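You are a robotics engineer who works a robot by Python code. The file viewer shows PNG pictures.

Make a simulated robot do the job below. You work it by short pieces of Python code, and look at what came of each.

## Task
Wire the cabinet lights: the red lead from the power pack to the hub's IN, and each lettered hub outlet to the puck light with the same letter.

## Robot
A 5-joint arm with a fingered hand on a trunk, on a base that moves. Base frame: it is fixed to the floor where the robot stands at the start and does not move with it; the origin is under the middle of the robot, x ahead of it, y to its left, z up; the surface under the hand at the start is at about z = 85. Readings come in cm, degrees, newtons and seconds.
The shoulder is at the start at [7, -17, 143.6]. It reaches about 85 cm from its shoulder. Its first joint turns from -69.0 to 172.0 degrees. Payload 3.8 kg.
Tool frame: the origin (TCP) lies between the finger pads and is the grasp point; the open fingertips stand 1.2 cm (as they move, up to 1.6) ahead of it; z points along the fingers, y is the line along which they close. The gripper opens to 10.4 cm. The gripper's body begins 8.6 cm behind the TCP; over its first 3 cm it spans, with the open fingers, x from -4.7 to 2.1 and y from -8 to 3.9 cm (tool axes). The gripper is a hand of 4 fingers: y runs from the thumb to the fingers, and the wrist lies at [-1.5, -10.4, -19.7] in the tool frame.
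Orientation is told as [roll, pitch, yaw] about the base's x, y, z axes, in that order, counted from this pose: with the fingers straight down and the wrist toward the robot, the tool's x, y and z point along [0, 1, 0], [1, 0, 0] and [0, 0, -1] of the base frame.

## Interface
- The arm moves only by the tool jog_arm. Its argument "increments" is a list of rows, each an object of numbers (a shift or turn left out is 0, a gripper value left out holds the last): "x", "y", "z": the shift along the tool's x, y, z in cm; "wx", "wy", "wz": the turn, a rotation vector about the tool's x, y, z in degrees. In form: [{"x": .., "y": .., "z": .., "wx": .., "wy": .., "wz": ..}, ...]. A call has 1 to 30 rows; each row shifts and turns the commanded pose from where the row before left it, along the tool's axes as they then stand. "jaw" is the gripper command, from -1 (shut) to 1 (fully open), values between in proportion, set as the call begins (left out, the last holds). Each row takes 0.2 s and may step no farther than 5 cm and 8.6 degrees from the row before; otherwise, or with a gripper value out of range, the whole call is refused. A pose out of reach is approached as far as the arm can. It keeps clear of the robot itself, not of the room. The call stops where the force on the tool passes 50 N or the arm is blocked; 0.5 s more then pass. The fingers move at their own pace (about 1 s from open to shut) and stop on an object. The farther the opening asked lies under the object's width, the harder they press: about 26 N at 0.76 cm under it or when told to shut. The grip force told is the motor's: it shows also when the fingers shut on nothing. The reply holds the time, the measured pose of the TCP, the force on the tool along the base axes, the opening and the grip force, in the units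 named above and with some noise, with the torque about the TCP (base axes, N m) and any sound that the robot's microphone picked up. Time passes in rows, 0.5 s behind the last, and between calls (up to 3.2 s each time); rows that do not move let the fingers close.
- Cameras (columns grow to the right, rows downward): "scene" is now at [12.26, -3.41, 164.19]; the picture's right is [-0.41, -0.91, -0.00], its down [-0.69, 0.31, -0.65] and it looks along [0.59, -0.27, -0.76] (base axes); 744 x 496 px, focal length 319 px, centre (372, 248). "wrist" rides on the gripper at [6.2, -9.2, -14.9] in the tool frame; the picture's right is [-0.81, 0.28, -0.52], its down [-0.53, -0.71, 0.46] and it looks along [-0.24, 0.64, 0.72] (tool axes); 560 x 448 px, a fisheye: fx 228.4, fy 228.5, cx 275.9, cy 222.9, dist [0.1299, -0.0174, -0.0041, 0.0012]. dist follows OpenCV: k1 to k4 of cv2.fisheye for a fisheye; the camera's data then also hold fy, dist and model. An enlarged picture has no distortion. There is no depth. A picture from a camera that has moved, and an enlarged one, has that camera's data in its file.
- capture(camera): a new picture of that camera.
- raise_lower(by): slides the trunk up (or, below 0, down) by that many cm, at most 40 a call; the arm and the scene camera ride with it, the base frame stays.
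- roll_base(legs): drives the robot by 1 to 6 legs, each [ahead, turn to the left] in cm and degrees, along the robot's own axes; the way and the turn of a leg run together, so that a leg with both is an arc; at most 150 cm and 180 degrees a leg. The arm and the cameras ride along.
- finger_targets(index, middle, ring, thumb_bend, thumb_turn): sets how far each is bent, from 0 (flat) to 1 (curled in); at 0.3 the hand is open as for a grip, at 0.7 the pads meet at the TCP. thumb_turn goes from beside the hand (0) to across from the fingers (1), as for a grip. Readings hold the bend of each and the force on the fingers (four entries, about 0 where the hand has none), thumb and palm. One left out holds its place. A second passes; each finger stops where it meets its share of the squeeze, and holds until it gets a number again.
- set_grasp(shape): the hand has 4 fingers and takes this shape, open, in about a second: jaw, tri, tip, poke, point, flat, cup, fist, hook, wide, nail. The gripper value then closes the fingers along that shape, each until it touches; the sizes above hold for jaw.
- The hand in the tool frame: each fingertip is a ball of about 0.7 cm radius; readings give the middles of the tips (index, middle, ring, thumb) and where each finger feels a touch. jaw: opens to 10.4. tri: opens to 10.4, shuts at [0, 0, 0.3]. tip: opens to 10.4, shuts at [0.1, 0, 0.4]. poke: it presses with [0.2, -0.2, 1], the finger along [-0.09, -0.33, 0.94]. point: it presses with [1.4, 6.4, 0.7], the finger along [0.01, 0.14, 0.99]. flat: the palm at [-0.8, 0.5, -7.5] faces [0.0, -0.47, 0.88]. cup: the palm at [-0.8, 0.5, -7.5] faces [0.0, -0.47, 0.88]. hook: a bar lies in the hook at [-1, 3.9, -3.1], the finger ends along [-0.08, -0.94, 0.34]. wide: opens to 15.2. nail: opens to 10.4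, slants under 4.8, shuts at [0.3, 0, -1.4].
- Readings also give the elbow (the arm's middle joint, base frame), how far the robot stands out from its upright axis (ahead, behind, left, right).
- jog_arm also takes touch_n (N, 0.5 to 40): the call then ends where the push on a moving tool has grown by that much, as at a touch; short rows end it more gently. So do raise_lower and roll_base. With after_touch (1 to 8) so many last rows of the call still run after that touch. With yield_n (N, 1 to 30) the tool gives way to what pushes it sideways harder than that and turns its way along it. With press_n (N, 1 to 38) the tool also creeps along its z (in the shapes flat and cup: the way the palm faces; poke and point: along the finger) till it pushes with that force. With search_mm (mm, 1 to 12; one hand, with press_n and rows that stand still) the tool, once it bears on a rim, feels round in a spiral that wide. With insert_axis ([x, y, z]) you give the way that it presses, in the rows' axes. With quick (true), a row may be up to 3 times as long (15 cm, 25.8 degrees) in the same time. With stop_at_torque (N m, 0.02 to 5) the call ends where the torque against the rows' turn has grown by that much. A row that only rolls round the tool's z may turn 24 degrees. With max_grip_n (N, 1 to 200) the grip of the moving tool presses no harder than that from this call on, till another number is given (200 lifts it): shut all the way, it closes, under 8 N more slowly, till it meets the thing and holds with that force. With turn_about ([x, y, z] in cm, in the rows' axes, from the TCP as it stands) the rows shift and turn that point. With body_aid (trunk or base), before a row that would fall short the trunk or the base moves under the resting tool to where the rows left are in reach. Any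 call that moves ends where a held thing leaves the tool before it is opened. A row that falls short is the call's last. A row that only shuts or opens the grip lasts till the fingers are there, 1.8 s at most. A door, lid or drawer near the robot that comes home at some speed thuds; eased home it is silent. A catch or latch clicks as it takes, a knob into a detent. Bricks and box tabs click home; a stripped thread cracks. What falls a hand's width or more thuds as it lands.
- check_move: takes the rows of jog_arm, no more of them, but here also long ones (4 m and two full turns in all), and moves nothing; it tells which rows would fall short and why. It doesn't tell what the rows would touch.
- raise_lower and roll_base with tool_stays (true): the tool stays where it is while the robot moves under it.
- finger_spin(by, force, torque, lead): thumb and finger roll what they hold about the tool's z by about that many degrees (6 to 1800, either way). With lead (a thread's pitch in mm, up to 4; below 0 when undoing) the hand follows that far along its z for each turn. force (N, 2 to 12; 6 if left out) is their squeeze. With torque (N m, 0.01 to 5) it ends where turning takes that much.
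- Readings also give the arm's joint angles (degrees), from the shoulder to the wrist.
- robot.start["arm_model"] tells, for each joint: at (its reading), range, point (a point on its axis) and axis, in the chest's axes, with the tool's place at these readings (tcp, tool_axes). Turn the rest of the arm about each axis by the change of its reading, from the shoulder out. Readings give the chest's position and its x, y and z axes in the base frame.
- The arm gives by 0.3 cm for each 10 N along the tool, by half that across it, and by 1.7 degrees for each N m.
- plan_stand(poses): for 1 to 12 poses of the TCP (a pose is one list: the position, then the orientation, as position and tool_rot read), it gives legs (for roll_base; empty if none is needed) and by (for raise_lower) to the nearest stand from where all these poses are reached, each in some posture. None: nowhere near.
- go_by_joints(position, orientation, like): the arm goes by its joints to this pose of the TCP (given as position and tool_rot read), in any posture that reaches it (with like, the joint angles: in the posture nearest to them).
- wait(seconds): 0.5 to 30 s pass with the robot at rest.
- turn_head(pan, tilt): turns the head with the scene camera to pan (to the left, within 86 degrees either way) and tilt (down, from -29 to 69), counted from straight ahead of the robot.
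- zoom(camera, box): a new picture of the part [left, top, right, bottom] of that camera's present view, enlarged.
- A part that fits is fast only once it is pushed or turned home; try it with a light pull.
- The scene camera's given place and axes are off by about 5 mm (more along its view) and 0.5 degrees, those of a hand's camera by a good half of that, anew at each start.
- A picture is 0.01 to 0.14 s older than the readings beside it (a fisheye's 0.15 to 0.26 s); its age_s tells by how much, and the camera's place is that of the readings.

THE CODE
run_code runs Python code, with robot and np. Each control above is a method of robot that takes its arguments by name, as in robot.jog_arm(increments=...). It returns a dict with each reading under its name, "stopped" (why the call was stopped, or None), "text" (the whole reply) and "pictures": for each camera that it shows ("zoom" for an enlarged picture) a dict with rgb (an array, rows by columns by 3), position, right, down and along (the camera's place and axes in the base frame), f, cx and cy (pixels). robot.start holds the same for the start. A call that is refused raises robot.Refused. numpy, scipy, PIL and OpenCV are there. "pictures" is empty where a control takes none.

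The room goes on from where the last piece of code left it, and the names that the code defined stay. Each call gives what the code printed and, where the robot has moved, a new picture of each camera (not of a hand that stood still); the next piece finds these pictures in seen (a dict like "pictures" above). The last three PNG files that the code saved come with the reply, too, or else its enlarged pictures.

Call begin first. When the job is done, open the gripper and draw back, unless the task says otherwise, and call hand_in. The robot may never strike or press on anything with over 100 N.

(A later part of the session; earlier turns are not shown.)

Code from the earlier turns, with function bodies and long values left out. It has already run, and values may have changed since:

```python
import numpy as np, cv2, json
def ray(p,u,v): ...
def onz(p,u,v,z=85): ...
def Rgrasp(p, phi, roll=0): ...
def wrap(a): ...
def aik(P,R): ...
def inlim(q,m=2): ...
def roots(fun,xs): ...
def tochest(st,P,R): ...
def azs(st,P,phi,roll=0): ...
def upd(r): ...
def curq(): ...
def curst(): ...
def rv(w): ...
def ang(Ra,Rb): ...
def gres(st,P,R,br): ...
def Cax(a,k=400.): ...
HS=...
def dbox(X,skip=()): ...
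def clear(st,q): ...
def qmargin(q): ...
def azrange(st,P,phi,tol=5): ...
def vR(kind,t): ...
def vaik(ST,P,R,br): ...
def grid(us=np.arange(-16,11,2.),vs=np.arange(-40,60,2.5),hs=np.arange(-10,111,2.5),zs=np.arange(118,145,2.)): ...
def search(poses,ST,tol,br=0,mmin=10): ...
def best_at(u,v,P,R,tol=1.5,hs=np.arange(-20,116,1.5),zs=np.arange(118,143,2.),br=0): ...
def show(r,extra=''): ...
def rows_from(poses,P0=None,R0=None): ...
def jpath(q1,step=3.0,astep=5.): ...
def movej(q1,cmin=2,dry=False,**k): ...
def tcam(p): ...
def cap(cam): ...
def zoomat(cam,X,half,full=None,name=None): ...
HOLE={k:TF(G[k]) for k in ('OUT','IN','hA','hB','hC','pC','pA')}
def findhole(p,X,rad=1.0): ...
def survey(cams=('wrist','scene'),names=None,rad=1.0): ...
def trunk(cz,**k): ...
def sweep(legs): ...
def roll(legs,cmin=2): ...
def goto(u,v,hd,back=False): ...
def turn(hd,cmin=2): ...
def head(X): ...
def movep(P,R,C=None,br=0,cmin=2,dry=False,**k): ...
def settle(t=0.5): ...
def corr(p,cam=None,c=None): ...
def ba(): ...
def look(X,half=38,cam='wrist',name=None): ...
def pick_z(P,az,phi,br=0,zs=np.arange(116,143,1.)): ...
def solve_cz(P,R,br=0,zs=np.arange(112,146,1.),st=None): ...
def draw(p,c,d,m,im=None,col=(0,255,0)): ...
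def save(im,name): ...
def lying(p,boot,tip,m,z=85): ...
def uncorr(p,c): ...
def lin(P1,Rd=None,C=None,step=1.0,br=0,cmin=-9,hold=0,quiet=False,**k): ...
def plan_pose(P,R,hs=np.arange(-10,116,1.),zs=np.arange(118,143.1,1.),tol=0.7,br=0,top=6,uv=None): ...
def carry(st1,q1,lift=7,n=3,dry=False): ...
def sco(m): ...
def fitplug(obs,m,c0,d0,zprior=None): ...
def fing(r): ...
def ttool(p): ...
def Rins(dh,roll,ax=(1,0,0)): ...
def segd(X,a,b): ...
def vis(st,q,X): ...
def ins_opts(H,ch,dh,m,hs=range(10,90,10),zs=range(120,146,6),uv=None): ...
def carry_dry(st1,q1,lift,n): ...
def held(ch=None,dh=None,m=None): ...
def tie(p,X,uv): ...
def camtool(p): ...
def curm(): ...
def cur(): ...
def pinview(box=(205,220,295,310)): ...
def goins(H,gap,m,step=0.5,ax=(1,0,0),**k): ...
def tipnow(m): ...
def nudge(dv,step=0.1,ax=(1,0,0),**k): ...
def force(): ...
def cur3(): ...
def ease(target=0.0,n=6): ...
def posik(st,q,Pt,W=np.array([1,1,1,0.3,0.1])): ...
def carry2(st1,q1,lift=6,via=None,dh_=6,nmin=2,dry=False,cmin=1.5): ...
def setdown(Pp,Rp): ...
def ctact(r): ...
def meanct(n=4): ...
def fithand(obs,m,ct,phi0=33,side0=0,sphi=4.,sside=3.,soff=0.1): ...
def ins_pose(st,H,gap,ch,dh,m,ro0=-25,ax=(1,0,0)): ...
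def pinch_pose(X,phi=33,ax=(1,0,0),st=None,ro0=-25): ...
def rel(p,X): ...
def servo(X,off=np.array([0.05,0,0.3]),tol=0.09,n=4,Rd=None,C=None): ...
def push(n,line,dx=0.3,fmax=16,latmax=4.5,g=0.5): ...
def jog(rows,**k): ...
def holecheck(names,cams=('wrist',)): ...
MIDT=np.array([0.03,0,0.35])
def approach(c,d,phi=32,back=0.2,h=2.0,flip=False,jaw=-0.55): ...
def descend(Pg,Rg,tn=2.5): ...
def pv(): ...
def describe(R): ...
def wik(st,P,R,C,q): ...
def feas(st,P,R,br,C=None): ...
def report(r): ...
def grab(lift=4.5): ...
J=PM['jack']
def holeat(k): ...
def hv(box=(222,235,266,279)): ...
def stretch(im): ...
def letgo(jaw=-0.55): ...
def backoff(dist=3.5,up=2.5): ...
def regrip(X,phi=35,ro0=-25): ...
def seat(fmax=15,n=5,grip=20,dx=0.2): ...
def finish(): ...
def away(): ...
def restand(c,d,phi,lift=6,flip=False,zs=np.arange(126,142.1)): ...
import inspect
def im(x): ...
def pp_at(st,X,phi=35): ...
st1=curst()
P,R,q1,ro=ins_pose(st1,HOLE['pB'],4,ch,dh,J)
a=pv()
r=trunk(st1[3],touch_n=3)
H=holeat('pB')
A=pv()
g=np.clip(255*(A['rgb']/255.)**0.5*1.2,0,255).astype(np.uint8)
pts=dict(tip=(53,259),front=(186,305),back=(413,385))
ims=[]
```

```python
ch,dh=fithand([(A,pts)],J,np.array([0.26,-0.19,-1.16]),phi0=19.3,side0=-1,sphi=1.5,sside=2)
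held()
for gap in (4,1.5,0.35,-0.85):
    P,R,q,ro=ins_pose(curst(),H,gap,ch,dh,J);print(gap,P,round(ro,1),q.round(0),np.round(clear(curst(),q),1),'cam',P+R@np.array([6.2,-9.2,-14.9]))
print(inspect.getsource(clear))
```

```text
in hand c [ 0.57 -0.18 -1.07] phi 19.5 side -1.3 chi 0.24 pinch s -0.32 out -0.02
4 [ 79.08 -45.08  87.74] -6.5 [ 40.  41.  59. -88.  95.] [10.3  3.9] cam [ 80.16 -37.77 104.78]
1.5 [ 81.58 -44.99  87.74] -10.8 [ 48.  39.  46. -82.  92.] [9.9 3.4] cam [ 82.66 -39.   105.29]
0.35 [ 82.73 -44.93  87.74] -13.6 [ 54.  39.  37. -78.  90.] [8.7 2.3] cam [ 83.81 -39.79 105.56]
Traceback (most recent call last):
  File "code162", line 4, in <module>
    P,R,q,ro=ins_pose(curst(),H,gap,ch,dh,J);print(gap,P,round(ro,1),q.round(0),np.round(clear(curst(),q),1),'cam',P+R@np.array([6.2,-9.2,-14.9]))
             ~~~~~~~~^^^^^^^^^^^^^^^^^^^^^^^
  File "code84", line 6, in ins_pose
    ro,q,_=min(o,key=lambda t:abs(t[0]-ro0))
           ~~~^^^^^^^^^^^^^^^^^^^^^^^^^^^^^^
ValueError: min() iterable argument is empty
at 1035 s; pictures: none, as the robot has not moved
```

```python
for hd in (20,23,26,29,32):
  for cz in (114,117,120):
    s=curst();s[2]=hd;s[3]=cz
    try:
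        P,R,q,ro=ins_pose(s,H,-0.9,ch,dh,J);r0=ins_pose(s,H,0.35,ch,dh,J)[3];s2=s.copy();s2[3]+=2.5
        print(hd,cz,round(r0,1),round(ro,1),q.round(0),round(qmargin(q)),np.round(clear(s,q),1),pp_at(s2,H-np.array([1.6,0,0])))
    except Exception as e: print(hd,cz,'none')
```

```text
20 114 -13.6 -17.9 [ 65.  40.  31. -81.  86.] 29 [7.5 1.3] [(-7.6, array([ 41.,  42.,  61., -78., 103.]), 37)]
20 117 -13.3 -17.9 [ 64.  39.  27. -76.  87.] 25 [7.5 1.3] [(-8.2, array([ 40.,  41.,  58., -74., 104.]), 41)]
20 120 none
23 114 -9.4 -13.1 [ 58.  43.  39. -84.  88.] 31 [7.5 1.2] [(-3.9, array([ 37.,  46.,  64., -78., 105.]), 37)]
23 117 -9.2 -12.8 [ 57.  43.  36. -80.  89.] 34 [7.5 1.2] [(-4.8, array([ 35.,  44.,  61., -74., 107.]), 41)]
23 120 -9.5 -13.4 [ 57.  42.  31. -74.  90.] 29 [7.5 1.2] [(-5.9, array([ 34.,  43.,  57., -70., 108.]), 45)]
26 114 -4.9 -8.5 [ 53.  47.  45. -86.  90.] 29 [7.5 1.1] [(0.1, array([ 32.,  50.,  66., -79., 108.]), 36)]
26 117 -4.9 -8.3 [ 51.  46.  42. -81.  91.] 34 [7.5 1.1] [(-1.1, array([ 30.,  48.,  63., -75., 110.]), 40)]
26 120 -5.3 -8.8 [ 50.  45.  37. -77.  93.] 35 [7.5 1.1] [(-2.5, array([ 30.,  47.,  59., -70., 111.]), 45)]
29 114 -0.2 -3.6 [ 47.  50.  49. -86.  92.] 29 [7.5 1.1] [(4.3, array([ 26.,  54.,  68., -79., 111.]), 36)]
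29 117 -0.3 -3.6 [ 45.  49.  46. -83.  94.] 32 [7.5 1.1] [(2.8, array([ 25.,  52.,  65., -75., 113.]), 40)]
29 120 -1.0 -4.3 [ 44.  48.  42. -78.  95.] 37 [7.5 1.1] [(1.1, array([ 25.,  50.,  61., -71., 115.]), 44)]
32 114 5.0 1.5 [ 41.  54.  52. -87.  95.] 28 [7.2 1.1] [(8.8, array([ 20.,  58.,  70., -79., 115.]), 36)]
32 117 4.5 1.2 [ 39.  53.  50. -83.  97.] 32 [7.2 1.1] [(6.9, array([ 19.,  56.,  66., -76., 117.]), 39)]
32 120 3.5 0.3 [ 38.  51.  46. -79.  98.] 36 [7.3 1.1] [(4.9, array([ 19.,  54.,  62., -71., 119.]), 44)]
at 1035 s; pictures: none, as the robot has not moved
```

```python
s=curst();s[2]=26;s[3]=118
P,R,q,ro=ins_pose(s,H,-0.85,ch,dh,J)
for c_,rr in HS: print(np.round(c_,1),rr,(P+R@np.array(c_)).round(1),round(dbox(P+R@np.array(c_))[0]-rr,1),dbox(P+R@np.array(c_))[1])
```

```text
[ -1.5 -10.4 -19.7] 5 [ 76.2 -37.1 107.1] 7.5 7
[ -1.3  -6.  -14. ] 4.3 [ 78.2 -40.8 101.2] 5.1 5
[ -1.2  -1.5 -11. ] 3.5 [ 79.2 -44.9  97.8] 4.9 5
[ 0.6  2.5 -8.5] 1.6 [ 81.6 -48.6  95.5] 3.7 4
[-3.   2.5 -8.5] 1.6 [ 78.2 -48.4  94.3] 6.4 4
[ 1.  -3.5 -6. ] 2.2 [ 83.  -42.4  94.2] 1.1 4
[ 0.4  3.6 -3.8] 1.0 [ 83.  -49.1  90.9] 2.4 4
[-2.8  2.8 -3.6] 1.0 [ 80.  -48.1  89.8] 3.8 8
[-1.   2.6 -3.2] 1.0 [ 81.9 -48.   90. ] 3.2 4
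[  8.5 -10.5 -17.2] 0.5 [ 86.4 -37.4 108.1] 1.9 7
[  8.   -9.3 -15.7] 0.5 [ 86.4 -38.4 106.4] 1.8 7
[  7.4 -12.  -16.3] 0.5 [ 85.7 -35.8 107.1] 2.5 7
[  6.9 -10.7 -14.8] 0.5 [ 85.7 -36.8 105.4] 2.5 7
[  6.8 -10.  -18.2] 0.5 [ 84.5 -37.9 108.4] 3.8 7
[  6.4  -8.7 -16.8] 0.5 [ 84.5 -39.  106.7] 3.7 7
[  5.8 -11.4 -17.3] 0.5 [ 83.9 -36.3 107.4] 4.3 7
[  5.3 -10.1 -15.9] 0.5 [ 83.9 -37.4 105.7] 4.3 7
[  7.5 -12.  -18.4] 1.0 [ 85.1 -36.  109.1] 2.9 7
at 1035 s; pictures: none, as the robot has not moved
```

```python
held(ch,dh,J)
P,R=cur();r=lin(P+[-3,-2,0.5],R,C=Cax([1,0,0],5),step=0.8,touch_n=4)
st1=curst();st1[2]=26;st1[3]=118
P,R,q1,ro=ins_pose(st1,H,4,ch,dh,J)
r=carry2(st1,q1,2.0,nmin=2)
r=trunk(st1[3],touch_n=3);show(r);settle()
H=holeat('pB');A=pv();g=np.clip(255*(A['rgb']/255.)**0.5*1.2,0,255).astype(np.uint8)
save(draw(ttool(A),ch,dh,J,im=g.copy(),col=(255,0,0)),'a.png');print(tipnow(J))
```

```text
dev 5.1 cl [7.9 3.6] P [ 76.3  -47.15  87.98] F [ 0.2  0.1 -0.1] open 0.51 grip 3.0 q [ 25.  45.  76. -87. 105.] stop: None 
worst [7.88 3.89]
None P [ 79.21 -45.36  89.79] F [-0.2  0.   0.1] open 0.54 grip 2.9 q [ 31.  49.  67. -92.  99.] stop: None 
[  5.76  -7.06  25.98 120.22]
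 P [ 79.15 -45.31  87.77] F [-0.1 -0.7 -0.5] open 0.51 grip 2.7 q [ 31.  49.  67. -92.  99.] stop: None 
hole [ 85.85 -45.15  88.95] (np.float64(0.20629828147215734), np.float64(0.06453173660991521))
[ 81.86 -45.07  88.74]
at 1044 s; pictures: scene, wrist, a.png
```

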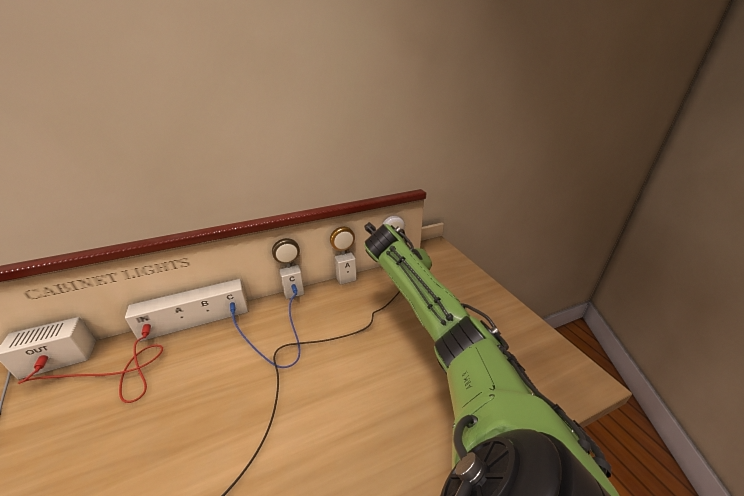

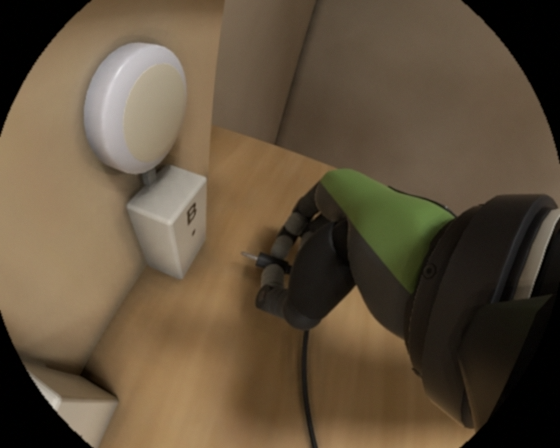

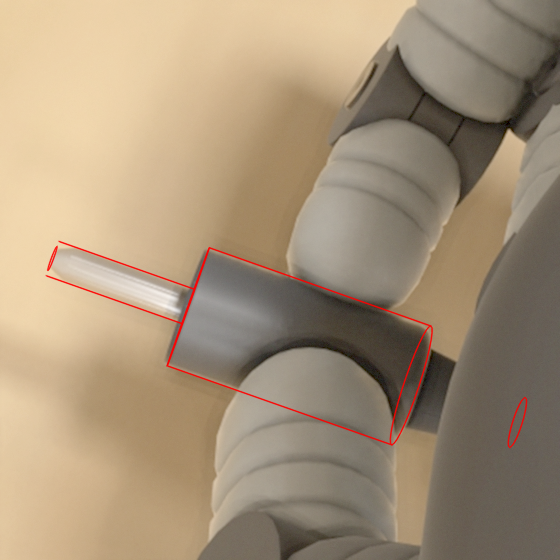

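```python
held()
def br(x,gm=0.55): return np.clip(255*(im(x)/255.)**gm*1.15,0,255).astype(np.uint8)
r=goins(H,1.5,J,step=0.5,touch_n=3,hold=1)
a=hv()
r=goins(H,0.45,J,step=0.3,touch_n=2.5,hold=2)
b=hv()
save(np.hstack([br(a),br(b)]),'a.png')
```

```text
dev 0.4 cl [8.7 3.4] P [ 81.49 -45.18  87.85] F [-0.2  0.3 -0.9] open 0.51 grip 2.8 q [ 39.  47.  56. -87.  96.] stop: None 
   tip [ 84.37 -45.05  89.02] dir [1.0, 0.001, 0.004] roll -2.5
dev 0.3 cl [8.9 2.4] P [ 82.55 -45.24  87.75] F [ 0.3  0.1 -0.2] open 0.54 grip 3.1 q [ 44.  46.  50. -84.  94.] stop: None 
   tip [ 85.39 -45.13  88.95] dir [1.0, 0.002, -0.004] roll -4.8
at 1048 s; pictures: scene, wrist, a.png
```

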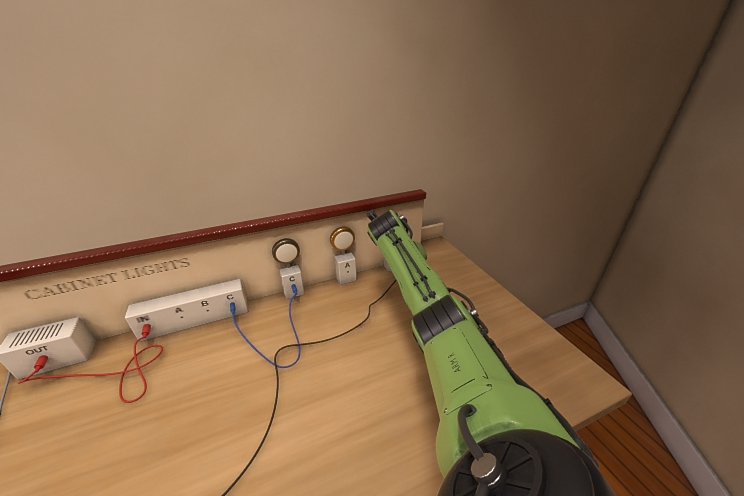

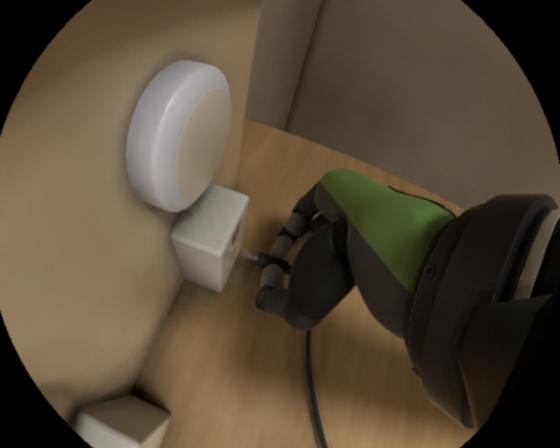

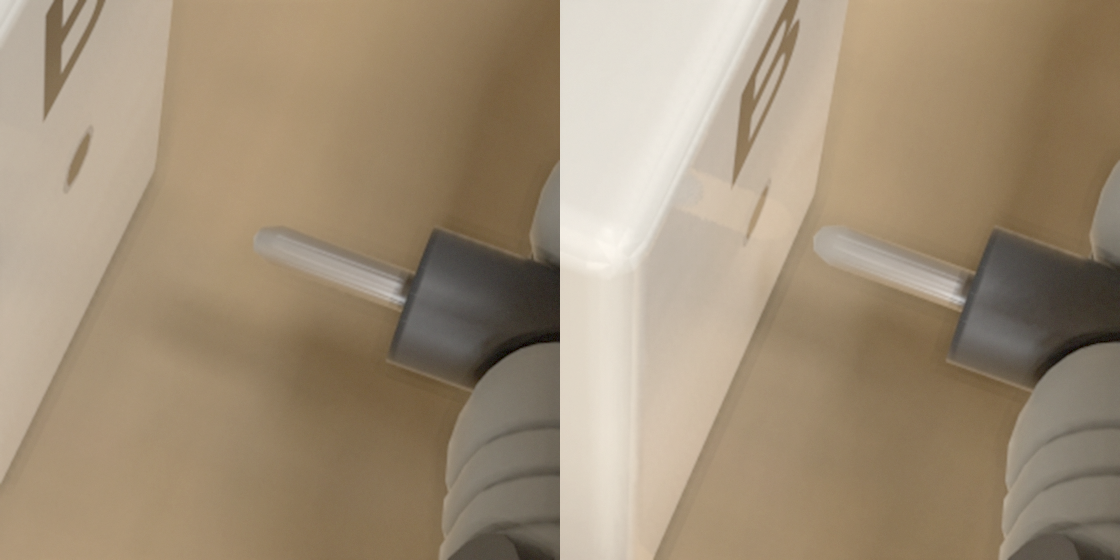

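```python
r=nudge([1.05,0,0],step=0.06,touch_n=2.2,hold=2)
a=hv();print(tipnow(J),force())
save(br(a),'a.png')
```

```text
dev 1.8 cl [7.8 1.4] P [ 83.24 -45.21  87.87] F [-2.6  0.9  0.4] open 0.54 grip 3.2 q [ 47.  46.  45. -82.  93.] stop: stopped in row 13: the force on the tool changed by as much as was asked; the commanded pose now lies on the row's line, as far along as the tool got 
   moved [ 0.54 -0.26 -0.06]
[ 85.92 -45.45  88.9 ] [-2.62  0.87  0.4 ]
at 1051 s; pictures: scene, wrist, a.png
```

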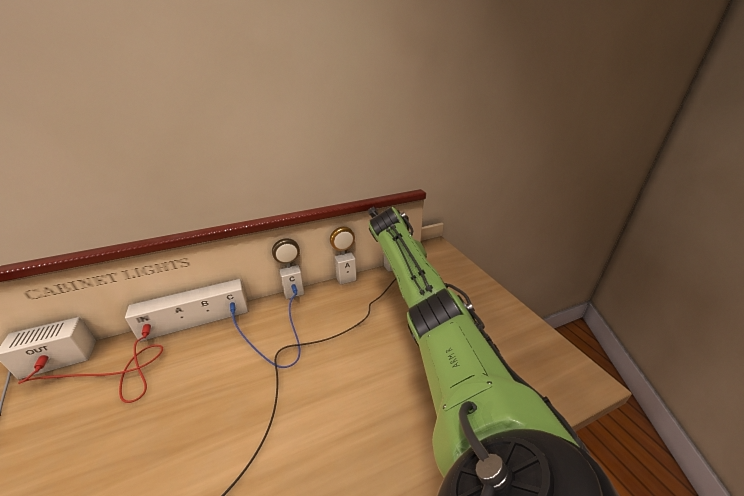

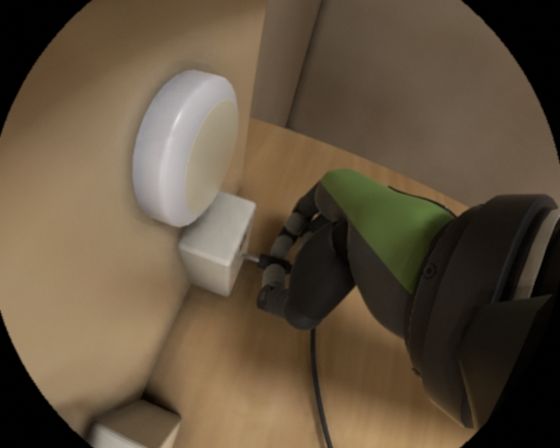

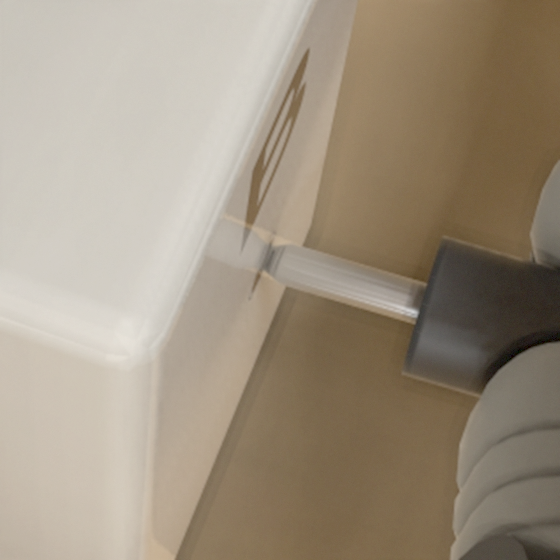

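```python
r=nudge([-0.25,0.0,0],step=0.12,hold=2)
a=hv();print(tipnow(J),force())
save(br(a),'a.png')
```

```text
dev 0.4 cl [8.2 1.8] P [ 82.96 -45.2   87.67] F [-0.1 -0.  -0.1] open 0.52 grip 2.9 q [ 46.  46.  47. -83.  93.] stop: None 
   moved [-0.08  0.29 -0.1 ]
[ 85.84 -45.15  88.79] [-0.11 -0.05 -0.09]
at 1052 s; pictures: scene, wrist, a.png
```

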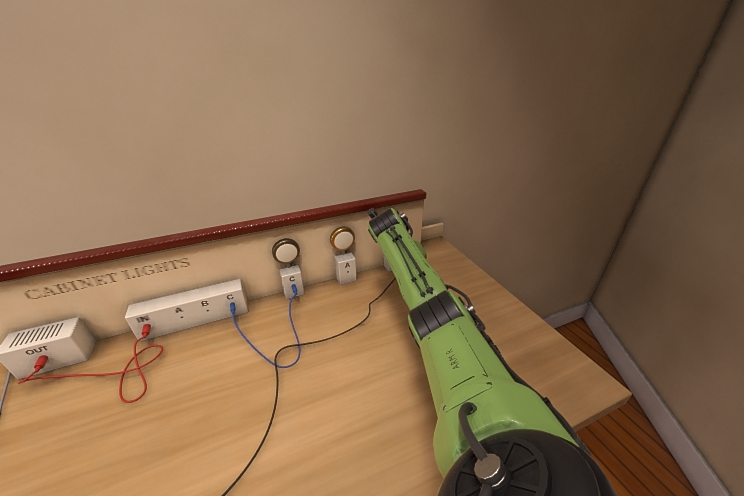

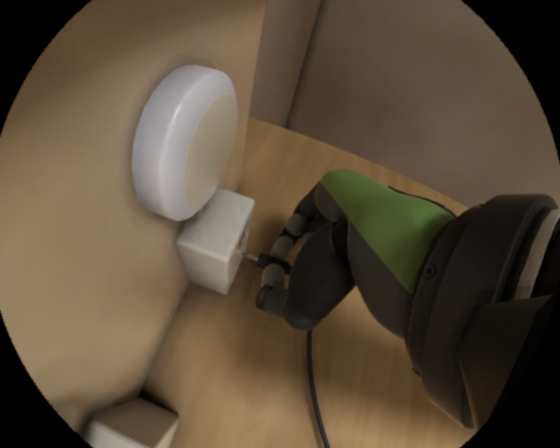

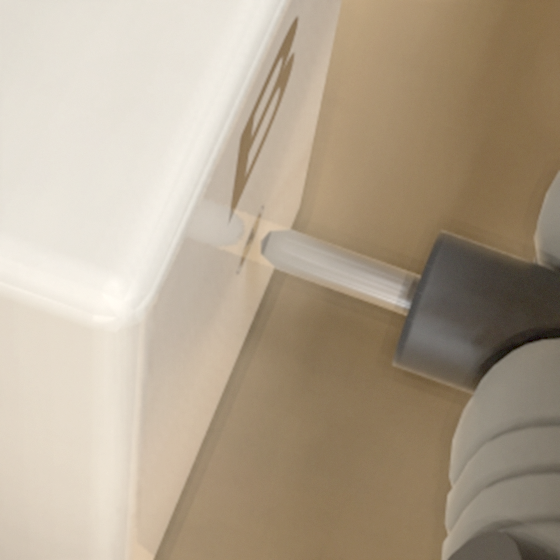

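```python
r=nudge([0.55,0.04,0.06],step=0.06,touch_n=2.2,hold=2)
a=hv();print(tipnow(J),force())
save(br(a),'a.png')
```

```text
dev 0.7 cl [7.7 1.4] P [ 83.27 -45.31  87.82] F [-2.   0.7  0.1] open 0.53 grip 2.8 q [ 47.  46.  45. -82.  93.] stop: stopped in row 6: the force on the tool changed by as much as was asked; the commanded pose now lies on the row's line, as far along as the tool got 
   moved [0.22 0.08 0.15]
[ 86.06 -45.08  88.94] [-2.01  0.69  0.1 ]
at 1054 s; pictures: scene, wrist, a.png
```

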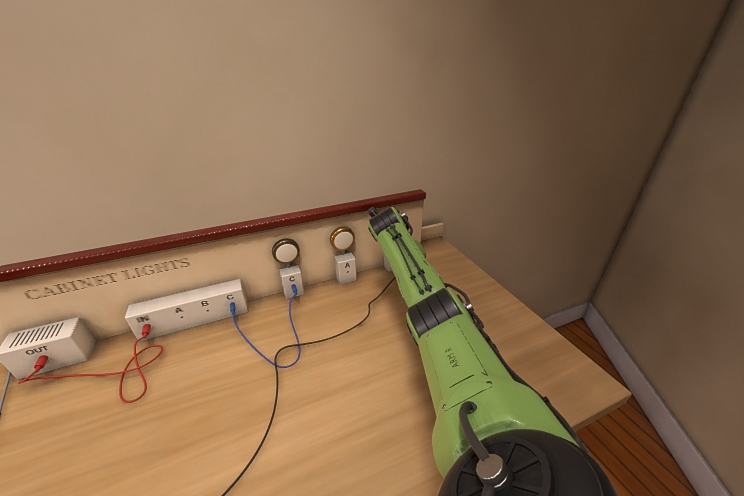

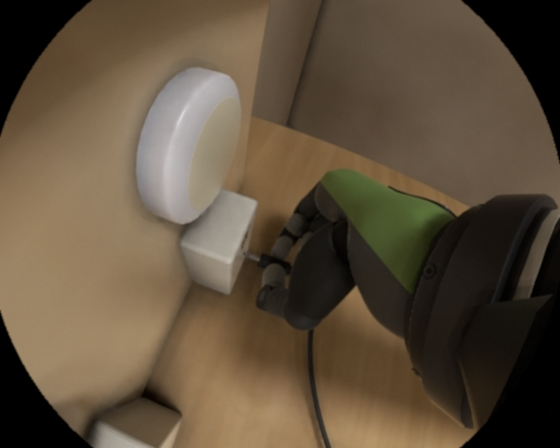

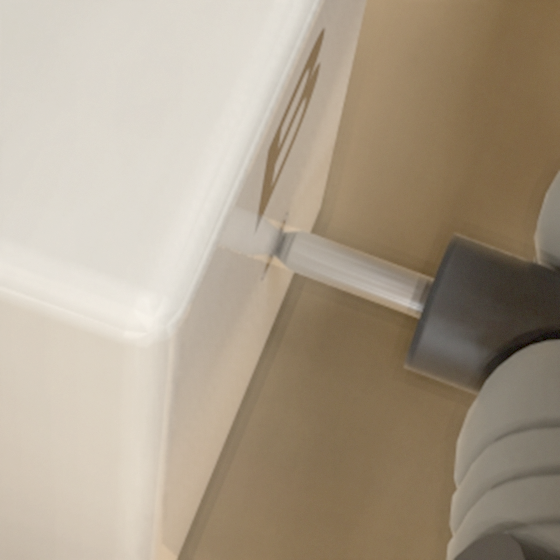

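```python
def onface(p,hole,tip):
    Hh=onz(p,*hole,88.95);o,rr=ray(p,*tip);X=o+rr*(Hh[0]-o[0])/rr[0];return Hh,X-Hh
print(onface(a,(274.5,247),(278,246)),onface(a,(274.5,247),(276,246)),a['position'])
crop=a['rgb'][190:310,215:335];crop=cv2.resize(stretch(crop),(840,840),interpolation=cv2.INTER_CUBIC);save(crop,'a.png')
```

```text
(array([ 85.89, -45.05,  88.95]), array([ 0.  , -0.15, -0.3 ])) (array([ 85.89, -45.05,  88.95]), array([ 0.  , -0.06, -0.1 ])) [ 84.57 -38.   105.1 ]
at 1054 s; pictures: a.png
```

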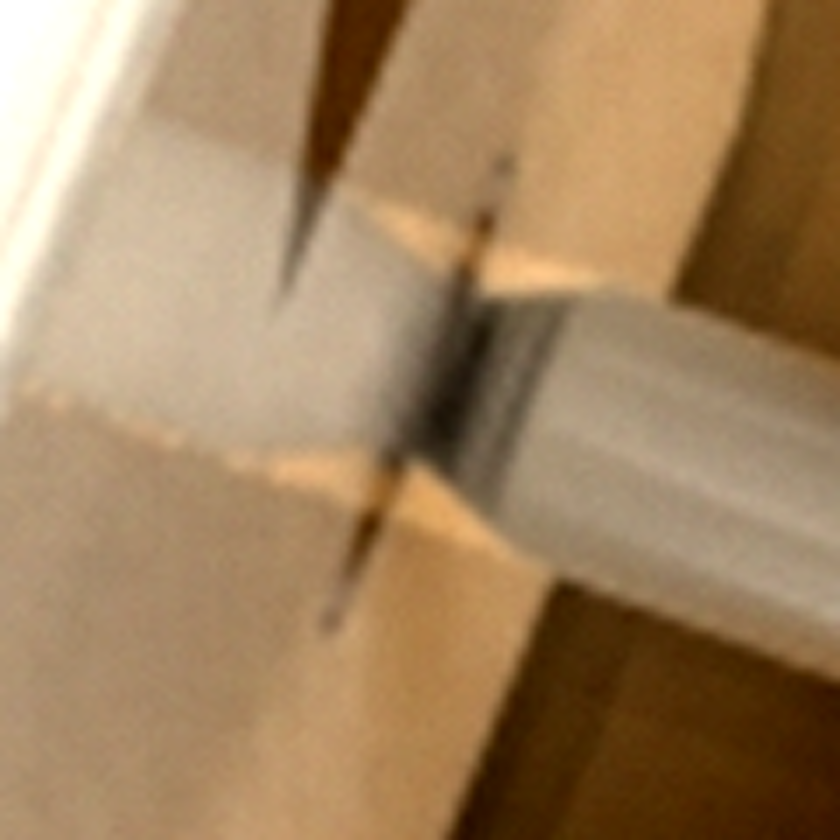

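```python
r=nudge([-0.25,0.0,0],step=0.12,hold=1)
r=nudge([0,0.08,0.24],step=0.12,hold=2)
b=hv()
r=nudge([0.6,0,0],step=0.06,touch_n=2.2,hold=2)
a=hv();print(tipnow(J),force())
save(np.hstack([br(b),br(a)]),'a.png')
```

```text
dev 0.6 cl [8.2 1.9] P [ 83.06 -45.24  87.8 ] F [ 0.4  0.6 -0.6] open 0.52 grip 2.9 q [ 46.  46.  46. -83.  93.] stop: None 
   moved [-0.44 -0.18 -0.03]
dev 0.4 cl [8.2 1.8] P [ 83.06 -45.06  87.88] F [-0.1 -0.1 -0.4] open 0.52 grip 3.6 q [ 46.  46.  47. -83.  94.] stop: None 
   moved [0.08 0.11 0.19]
dev 1.4 cl [7.6 1.4] P [ 83.66 -45.1   88.14] F [-0.7  1.9  0. ] open 0.53 grip 2.9 q [ 49.  46.  44. -82.  92.] stop: stopped in row 11: the force on the tool changed by as much as was asked; the commanded pose now lies on the row's line, as far along as the tool got 
   moved [0.72 0.05 0.1 ]
[ 86.42 -45.11  89.21] [-0.66  1.89  0.  ]
at 1059 s; pictures: scene, wrist, a.png
```

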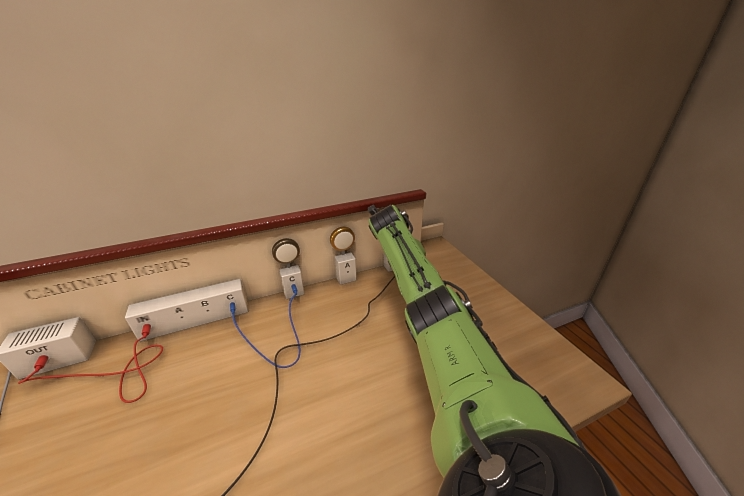

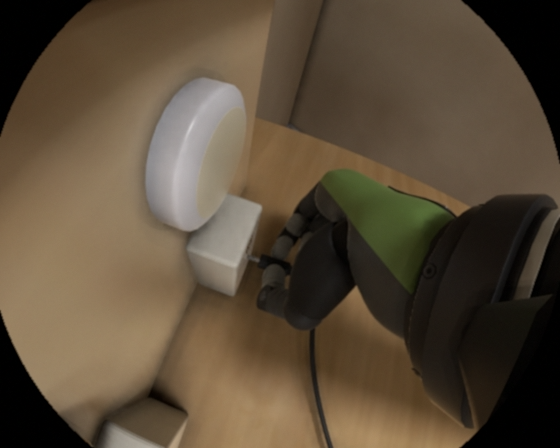

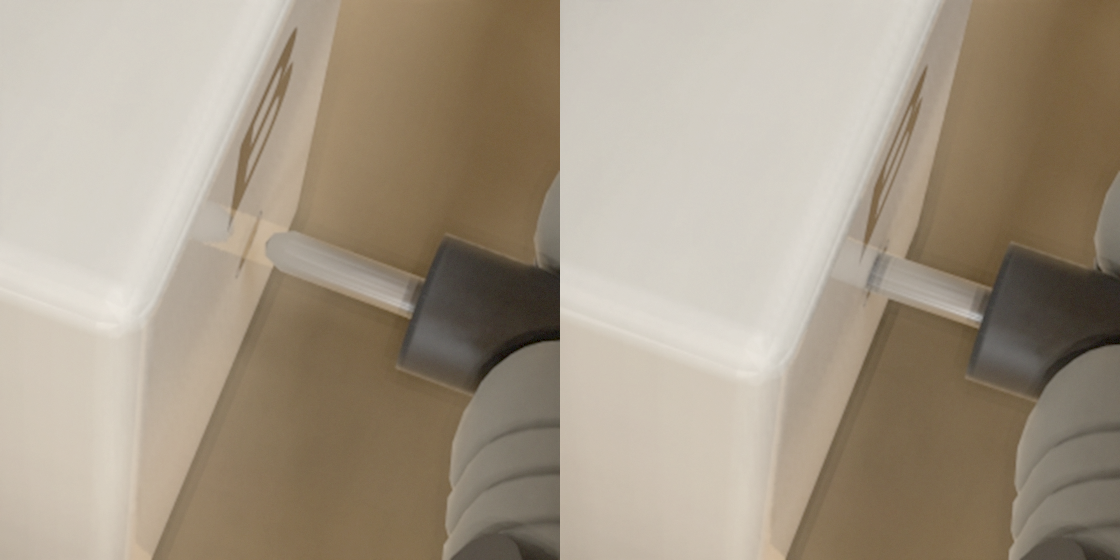

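```python
r=nudge([0.0,0.08,0],step=0.08,hold=1)
r=jog([{}]*4,jaw=-1,max_grip_n=12);show(r)
line=cur3()[0][1:]
r,ok=push(3,line,dx=0.2,fmax=6,latmax=3)
a=hv();b=pv();print(tipnow(J),np.round(clear(curst(),curq()),1))
save(np.hstack([br(a),br(b)]),'a.png')
```

```text
dev 0.0 cl [7.7 1.4] P [ 83.67 -45.07  88.13] F [-2.2 -0.1 -0.5] open 0.53 grip 3.0 q [ 49.  46.  44. -82.  92.] stop: None 
   moved [-0.    0.03 -0.  ]
 P [ 83.71 -44.92  88.01] F [-2.4  0.1  0.1] open 0.46 grip 8.9 q [ 49.  46.  44. -82.  92.] stop: None 
0 P [ 83.91 -45.07  88.06] F [-2.9 -0.3 -0.2] Fout -0.2 out 0.40 grip 8.5 open 0.45 [] None
1 P [ 84.05 -44.97  88.03] F [-3.4 -0.2 -0.3] Fout -0.3 out 0.36 grip 12.6 open 0.45 [] None
2 P [ 84.12 -45.02  88.01] F [-5.9  0.2 -0.1] Fout -0.2 out 0.41 grip 12.0 open 0.45 [] None
[ 86.9  -45.07  89.22] [7.3 1.1]
at 1064 s; pictures: scene, wrist, a.png
```

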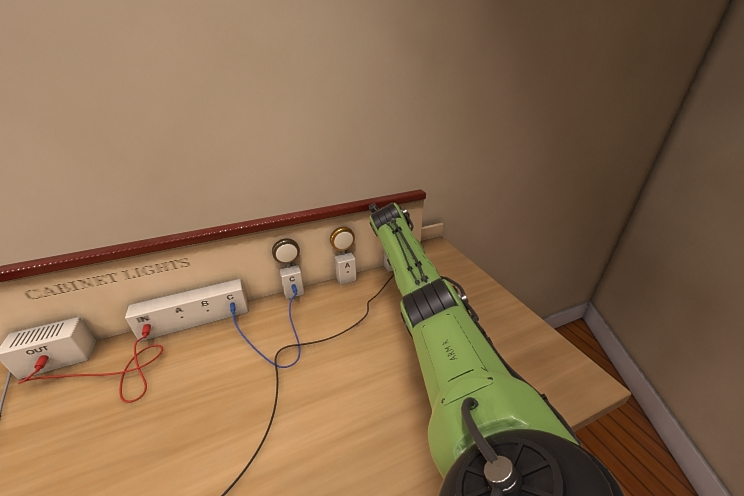

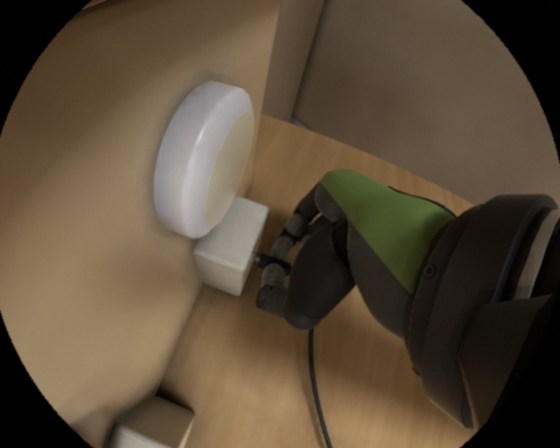

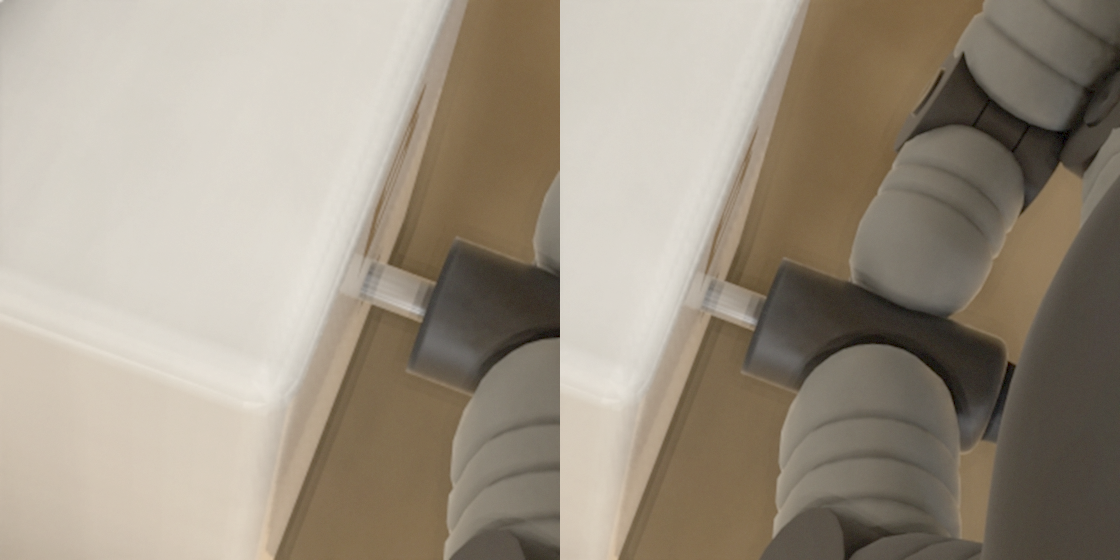

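```python
r=letgo();b=hv()
r=backoff()
P,R=cur();r=lin(P+[-1.5,0,0],Rgrasp([1,0,0],30,-3),C=Cax([1,0,0],30),step=0.6,touch_n=4)
r=robot.set_grasp(shape='tip');upd(r);MID=MIDT;show(r)
r=jog([{}]*5,jaw=-0.5);show(r);settle()
c=np.array([85.87-0.56-1.15,-45.08,88.95]);d=np.array([1.,0,0])
W=look(c,40)
save(np.hstack([br(b),draw(W,c,d,J,im=br(W))]),'a.png')
```

```text
[ 0.2 -0.1 -0.9]
 P [ 83.98 -44.96  87.98] F [-0.3 -0.2  0.1] open 2.27 grip 0.0 q [ 51.  46.  40. -80.  91.] stop: None 
dev 2.8 cl [7.5 1.6] P [ 83.18 -45.38  91.28] F [-0.8  0.   0.1] open 2.29 grip 0.1 q [ 48.  48.  50. -87.  91.] stop: None 
dev 6.5 cl [9.9 3.7] P [ 81.74 -45.49  93.84] F [-0.4 -0.2 -0.2] open 2.29 grip 0.2 q [ 30.  51.  71. -86. 105.] stop: None 
 P [ 81.53 -45.5   93.81] F [-0.4 -0.5 -0.6] open 9.85 grip 0.2 q [ 29.  51.  71. -86. 105.] stop: None 
 P [ 81.54 -45.49  93.81] F [ 0.1 -0.   0. ] open 2.45 grip 0.0 q [ 29.  51.  71. -86. 105.] stop: None
at 1077 s; pictures: scene, wrist, a.png
```

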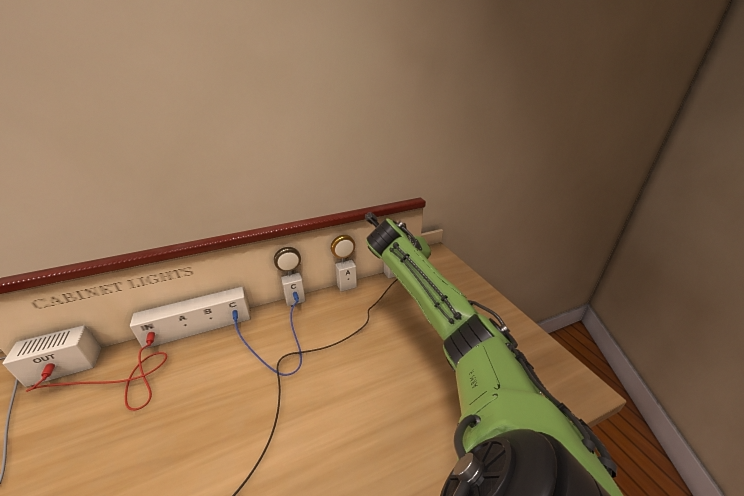

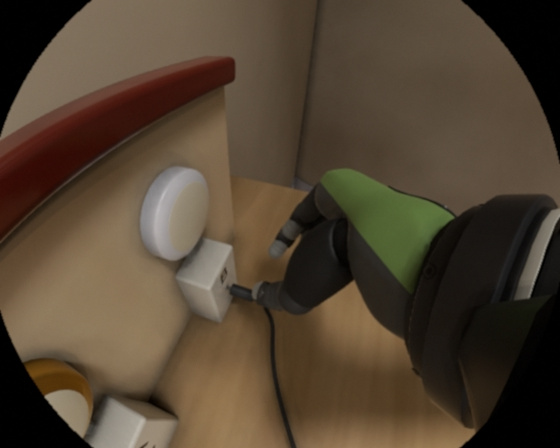

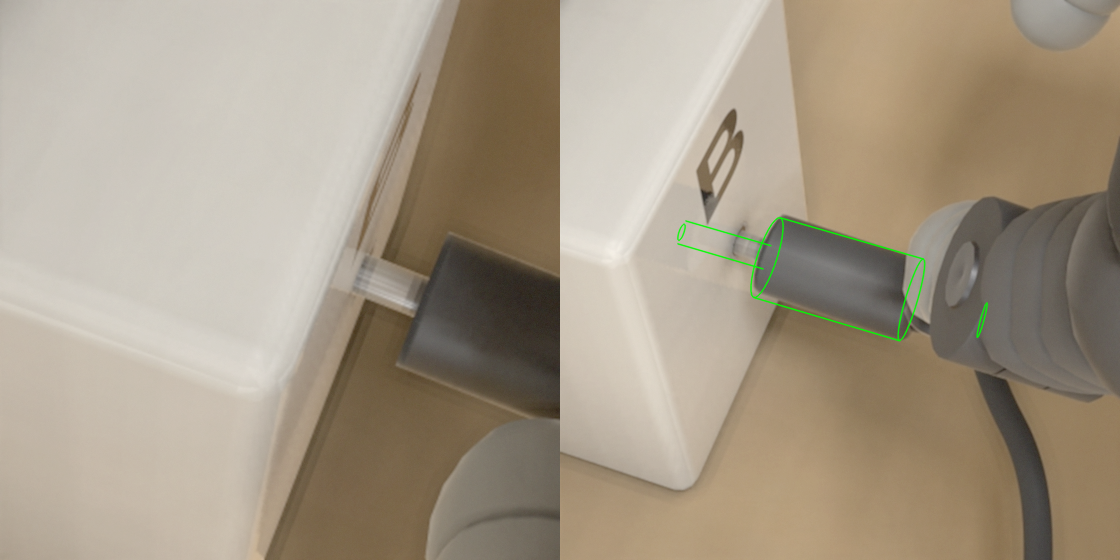

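```python
regrip(np.array([c[0]-0.45,-45.08,88.97]),ro0=-3)
a=pinview((228,232,292,296));save(br(a),'a.png');print(force())
```

```text
roll -0.6 [ 28.  48.  64. -75. 111.] [9.9 3.4]
dev 1.5 cl [10.2  4.2] P [ 83.08 -44.99  91.2 ] F [-0.3  1.3 -0.8] open 2.45 grip 0.0 q [ 28.  50.  68. -78. 110.] stop: None 
dev 0.4 cl [9.9 3.3] P [ 83.62 -44.96  89.21] F [-0.4 -0.3 -0.1] open 2.45 grip 0.1 q [ 28.  48.  64. -74. 111.] stop: None 
  err [-0.09 -0.16 -0.05]
  err [-0.1   0.03  0.05]
[ 1.    0.19 -1.4 ]
at 1081 s; pictures: scene, wrist, a.png
```

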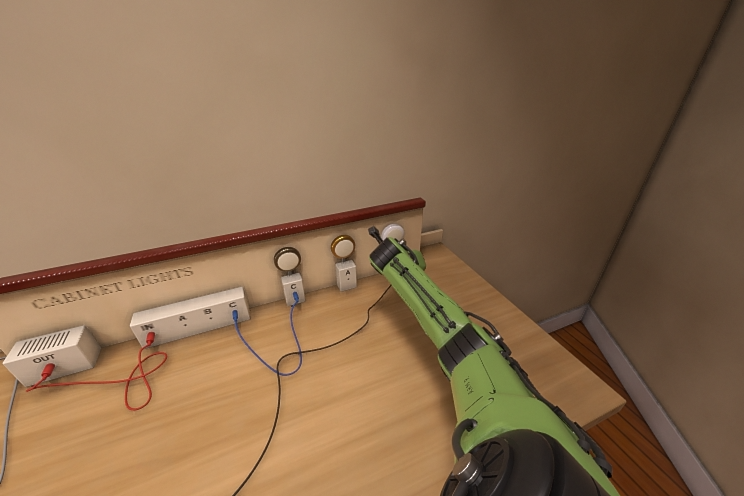

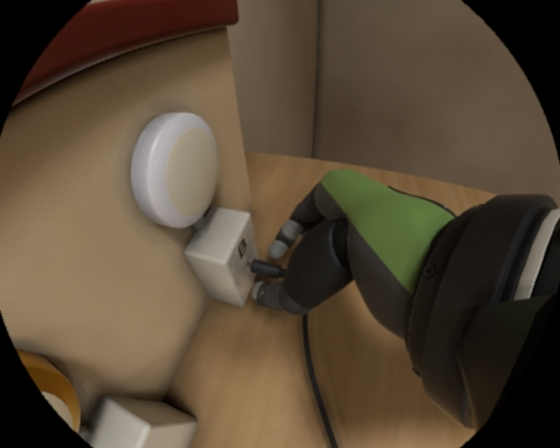

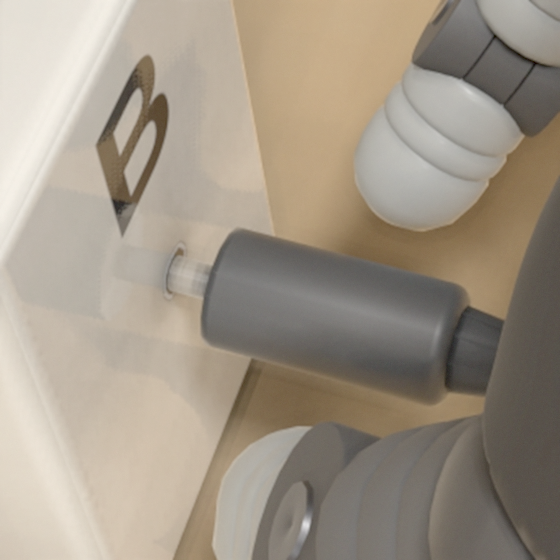

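```python
r,line=seat(fmax=15,n=4)
```

```text
P [ 83.55 -45.2   89.17] F [ 0.   0.  -0.1] open 0.74 grip 19.8 q [ 28.  48.  64. -74. 111.] stop: None 
   tips [0.23, 0.92, 0.44] [-0.02, -1.1, 0.18] ff [18.6, 0.1, 0.1, 0.0, 18.4, 0.0] touch [[0.15, 0.57, 0.41], None, None, [-0.02, -0.7, 0.21]]
0 P [ 83.58 -45.06  89.21] F [-2.5  0.5 -0. ] Fout -0.0 out -0.01 grip 19.9 open 0.73 [] None
1 P [ 83.66 -45.13  89.18] F [-6.6  0.8  0.2] Fout 0.2 out 0.00 grip 19.9 open 0.7 [] None
0 P [ 83.71 -45.08  89.17] F [-9.3  1.   1.2] Fout 1.2 out -0.04 grip 20.1 open 0.7 [] None
1 P [ 83.78 -45.14  89.12] F [-12.7   0.5   1.3] Fout 1.3 out -0.02 grip 20.0 open 0.7 [] None
0 P [ 83.92 -45.05  89.06] F [-16.8   1.1   1.6] Fout 1.5 out -0.04 grip 20.8 open 0.76 [] None
at 1089 s; pictures: scene, wrist, a.png
```

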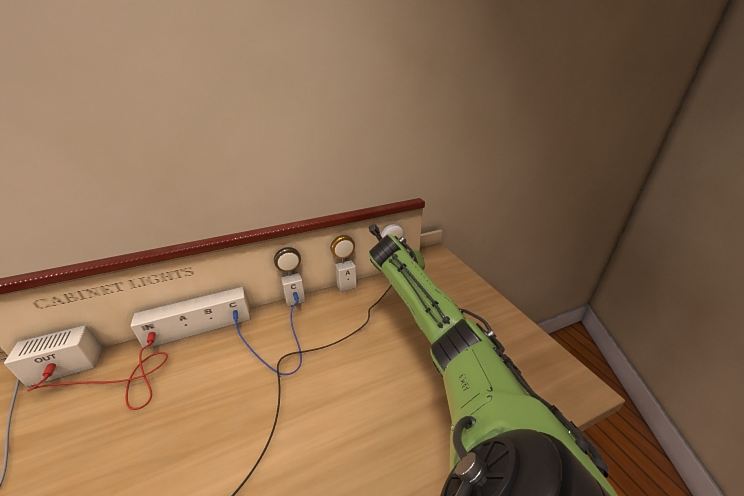

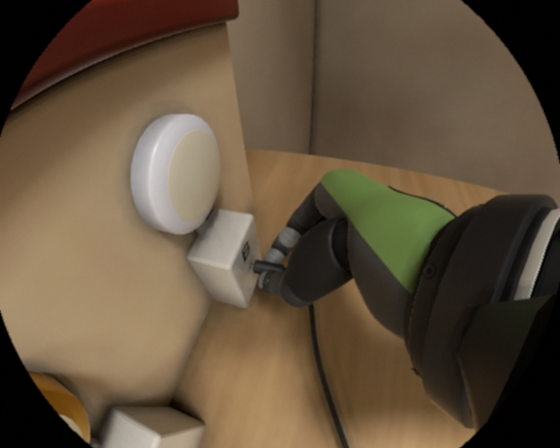

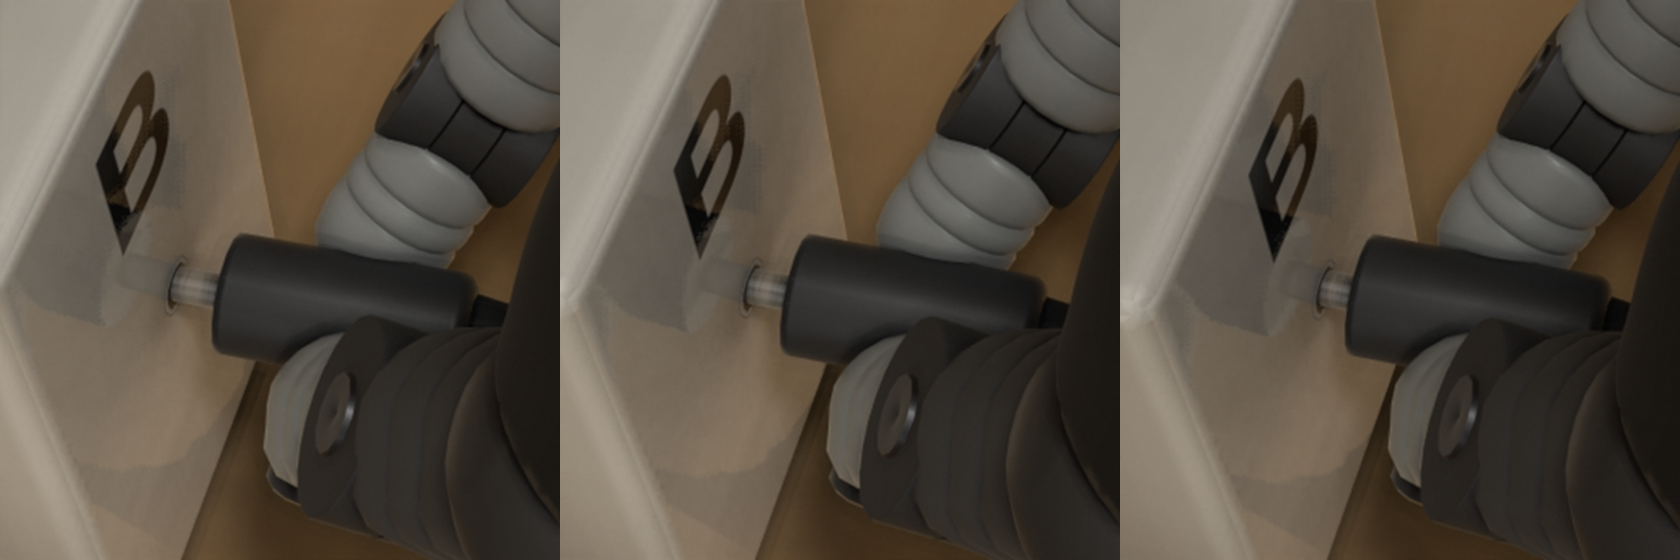

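```python
ims=[]
for j in range(3):
    r,ok=push(1,line+[0.03,0.03],dx=0.18,fmax=22,latmax=4.5);ims.append(br(pinview((228,232,292,296))))
    if not ok: break
save(np.hstack(ims),'a.png')
```

```text
0 P [ 84.47 -45.08  89.18] F [-12.2   2.2   1.7] Fout 1.7 out 0.02 grip 19.9 open 0.71 [] None
0 P [ 84.49 -45.18  89.14] F [-14.3   1.6   1.8] Fout 1.7 out -0.02 grip 20.2 open 0.71 [] None
0 P [ 84.52 -45.15  89.14] F [-16.6   1.4   1.8] Fout 1.7 out -0.03 grip 20.1 open 0.71 [] None
at 1092 s; pictures: scene, wrist, a.png
```

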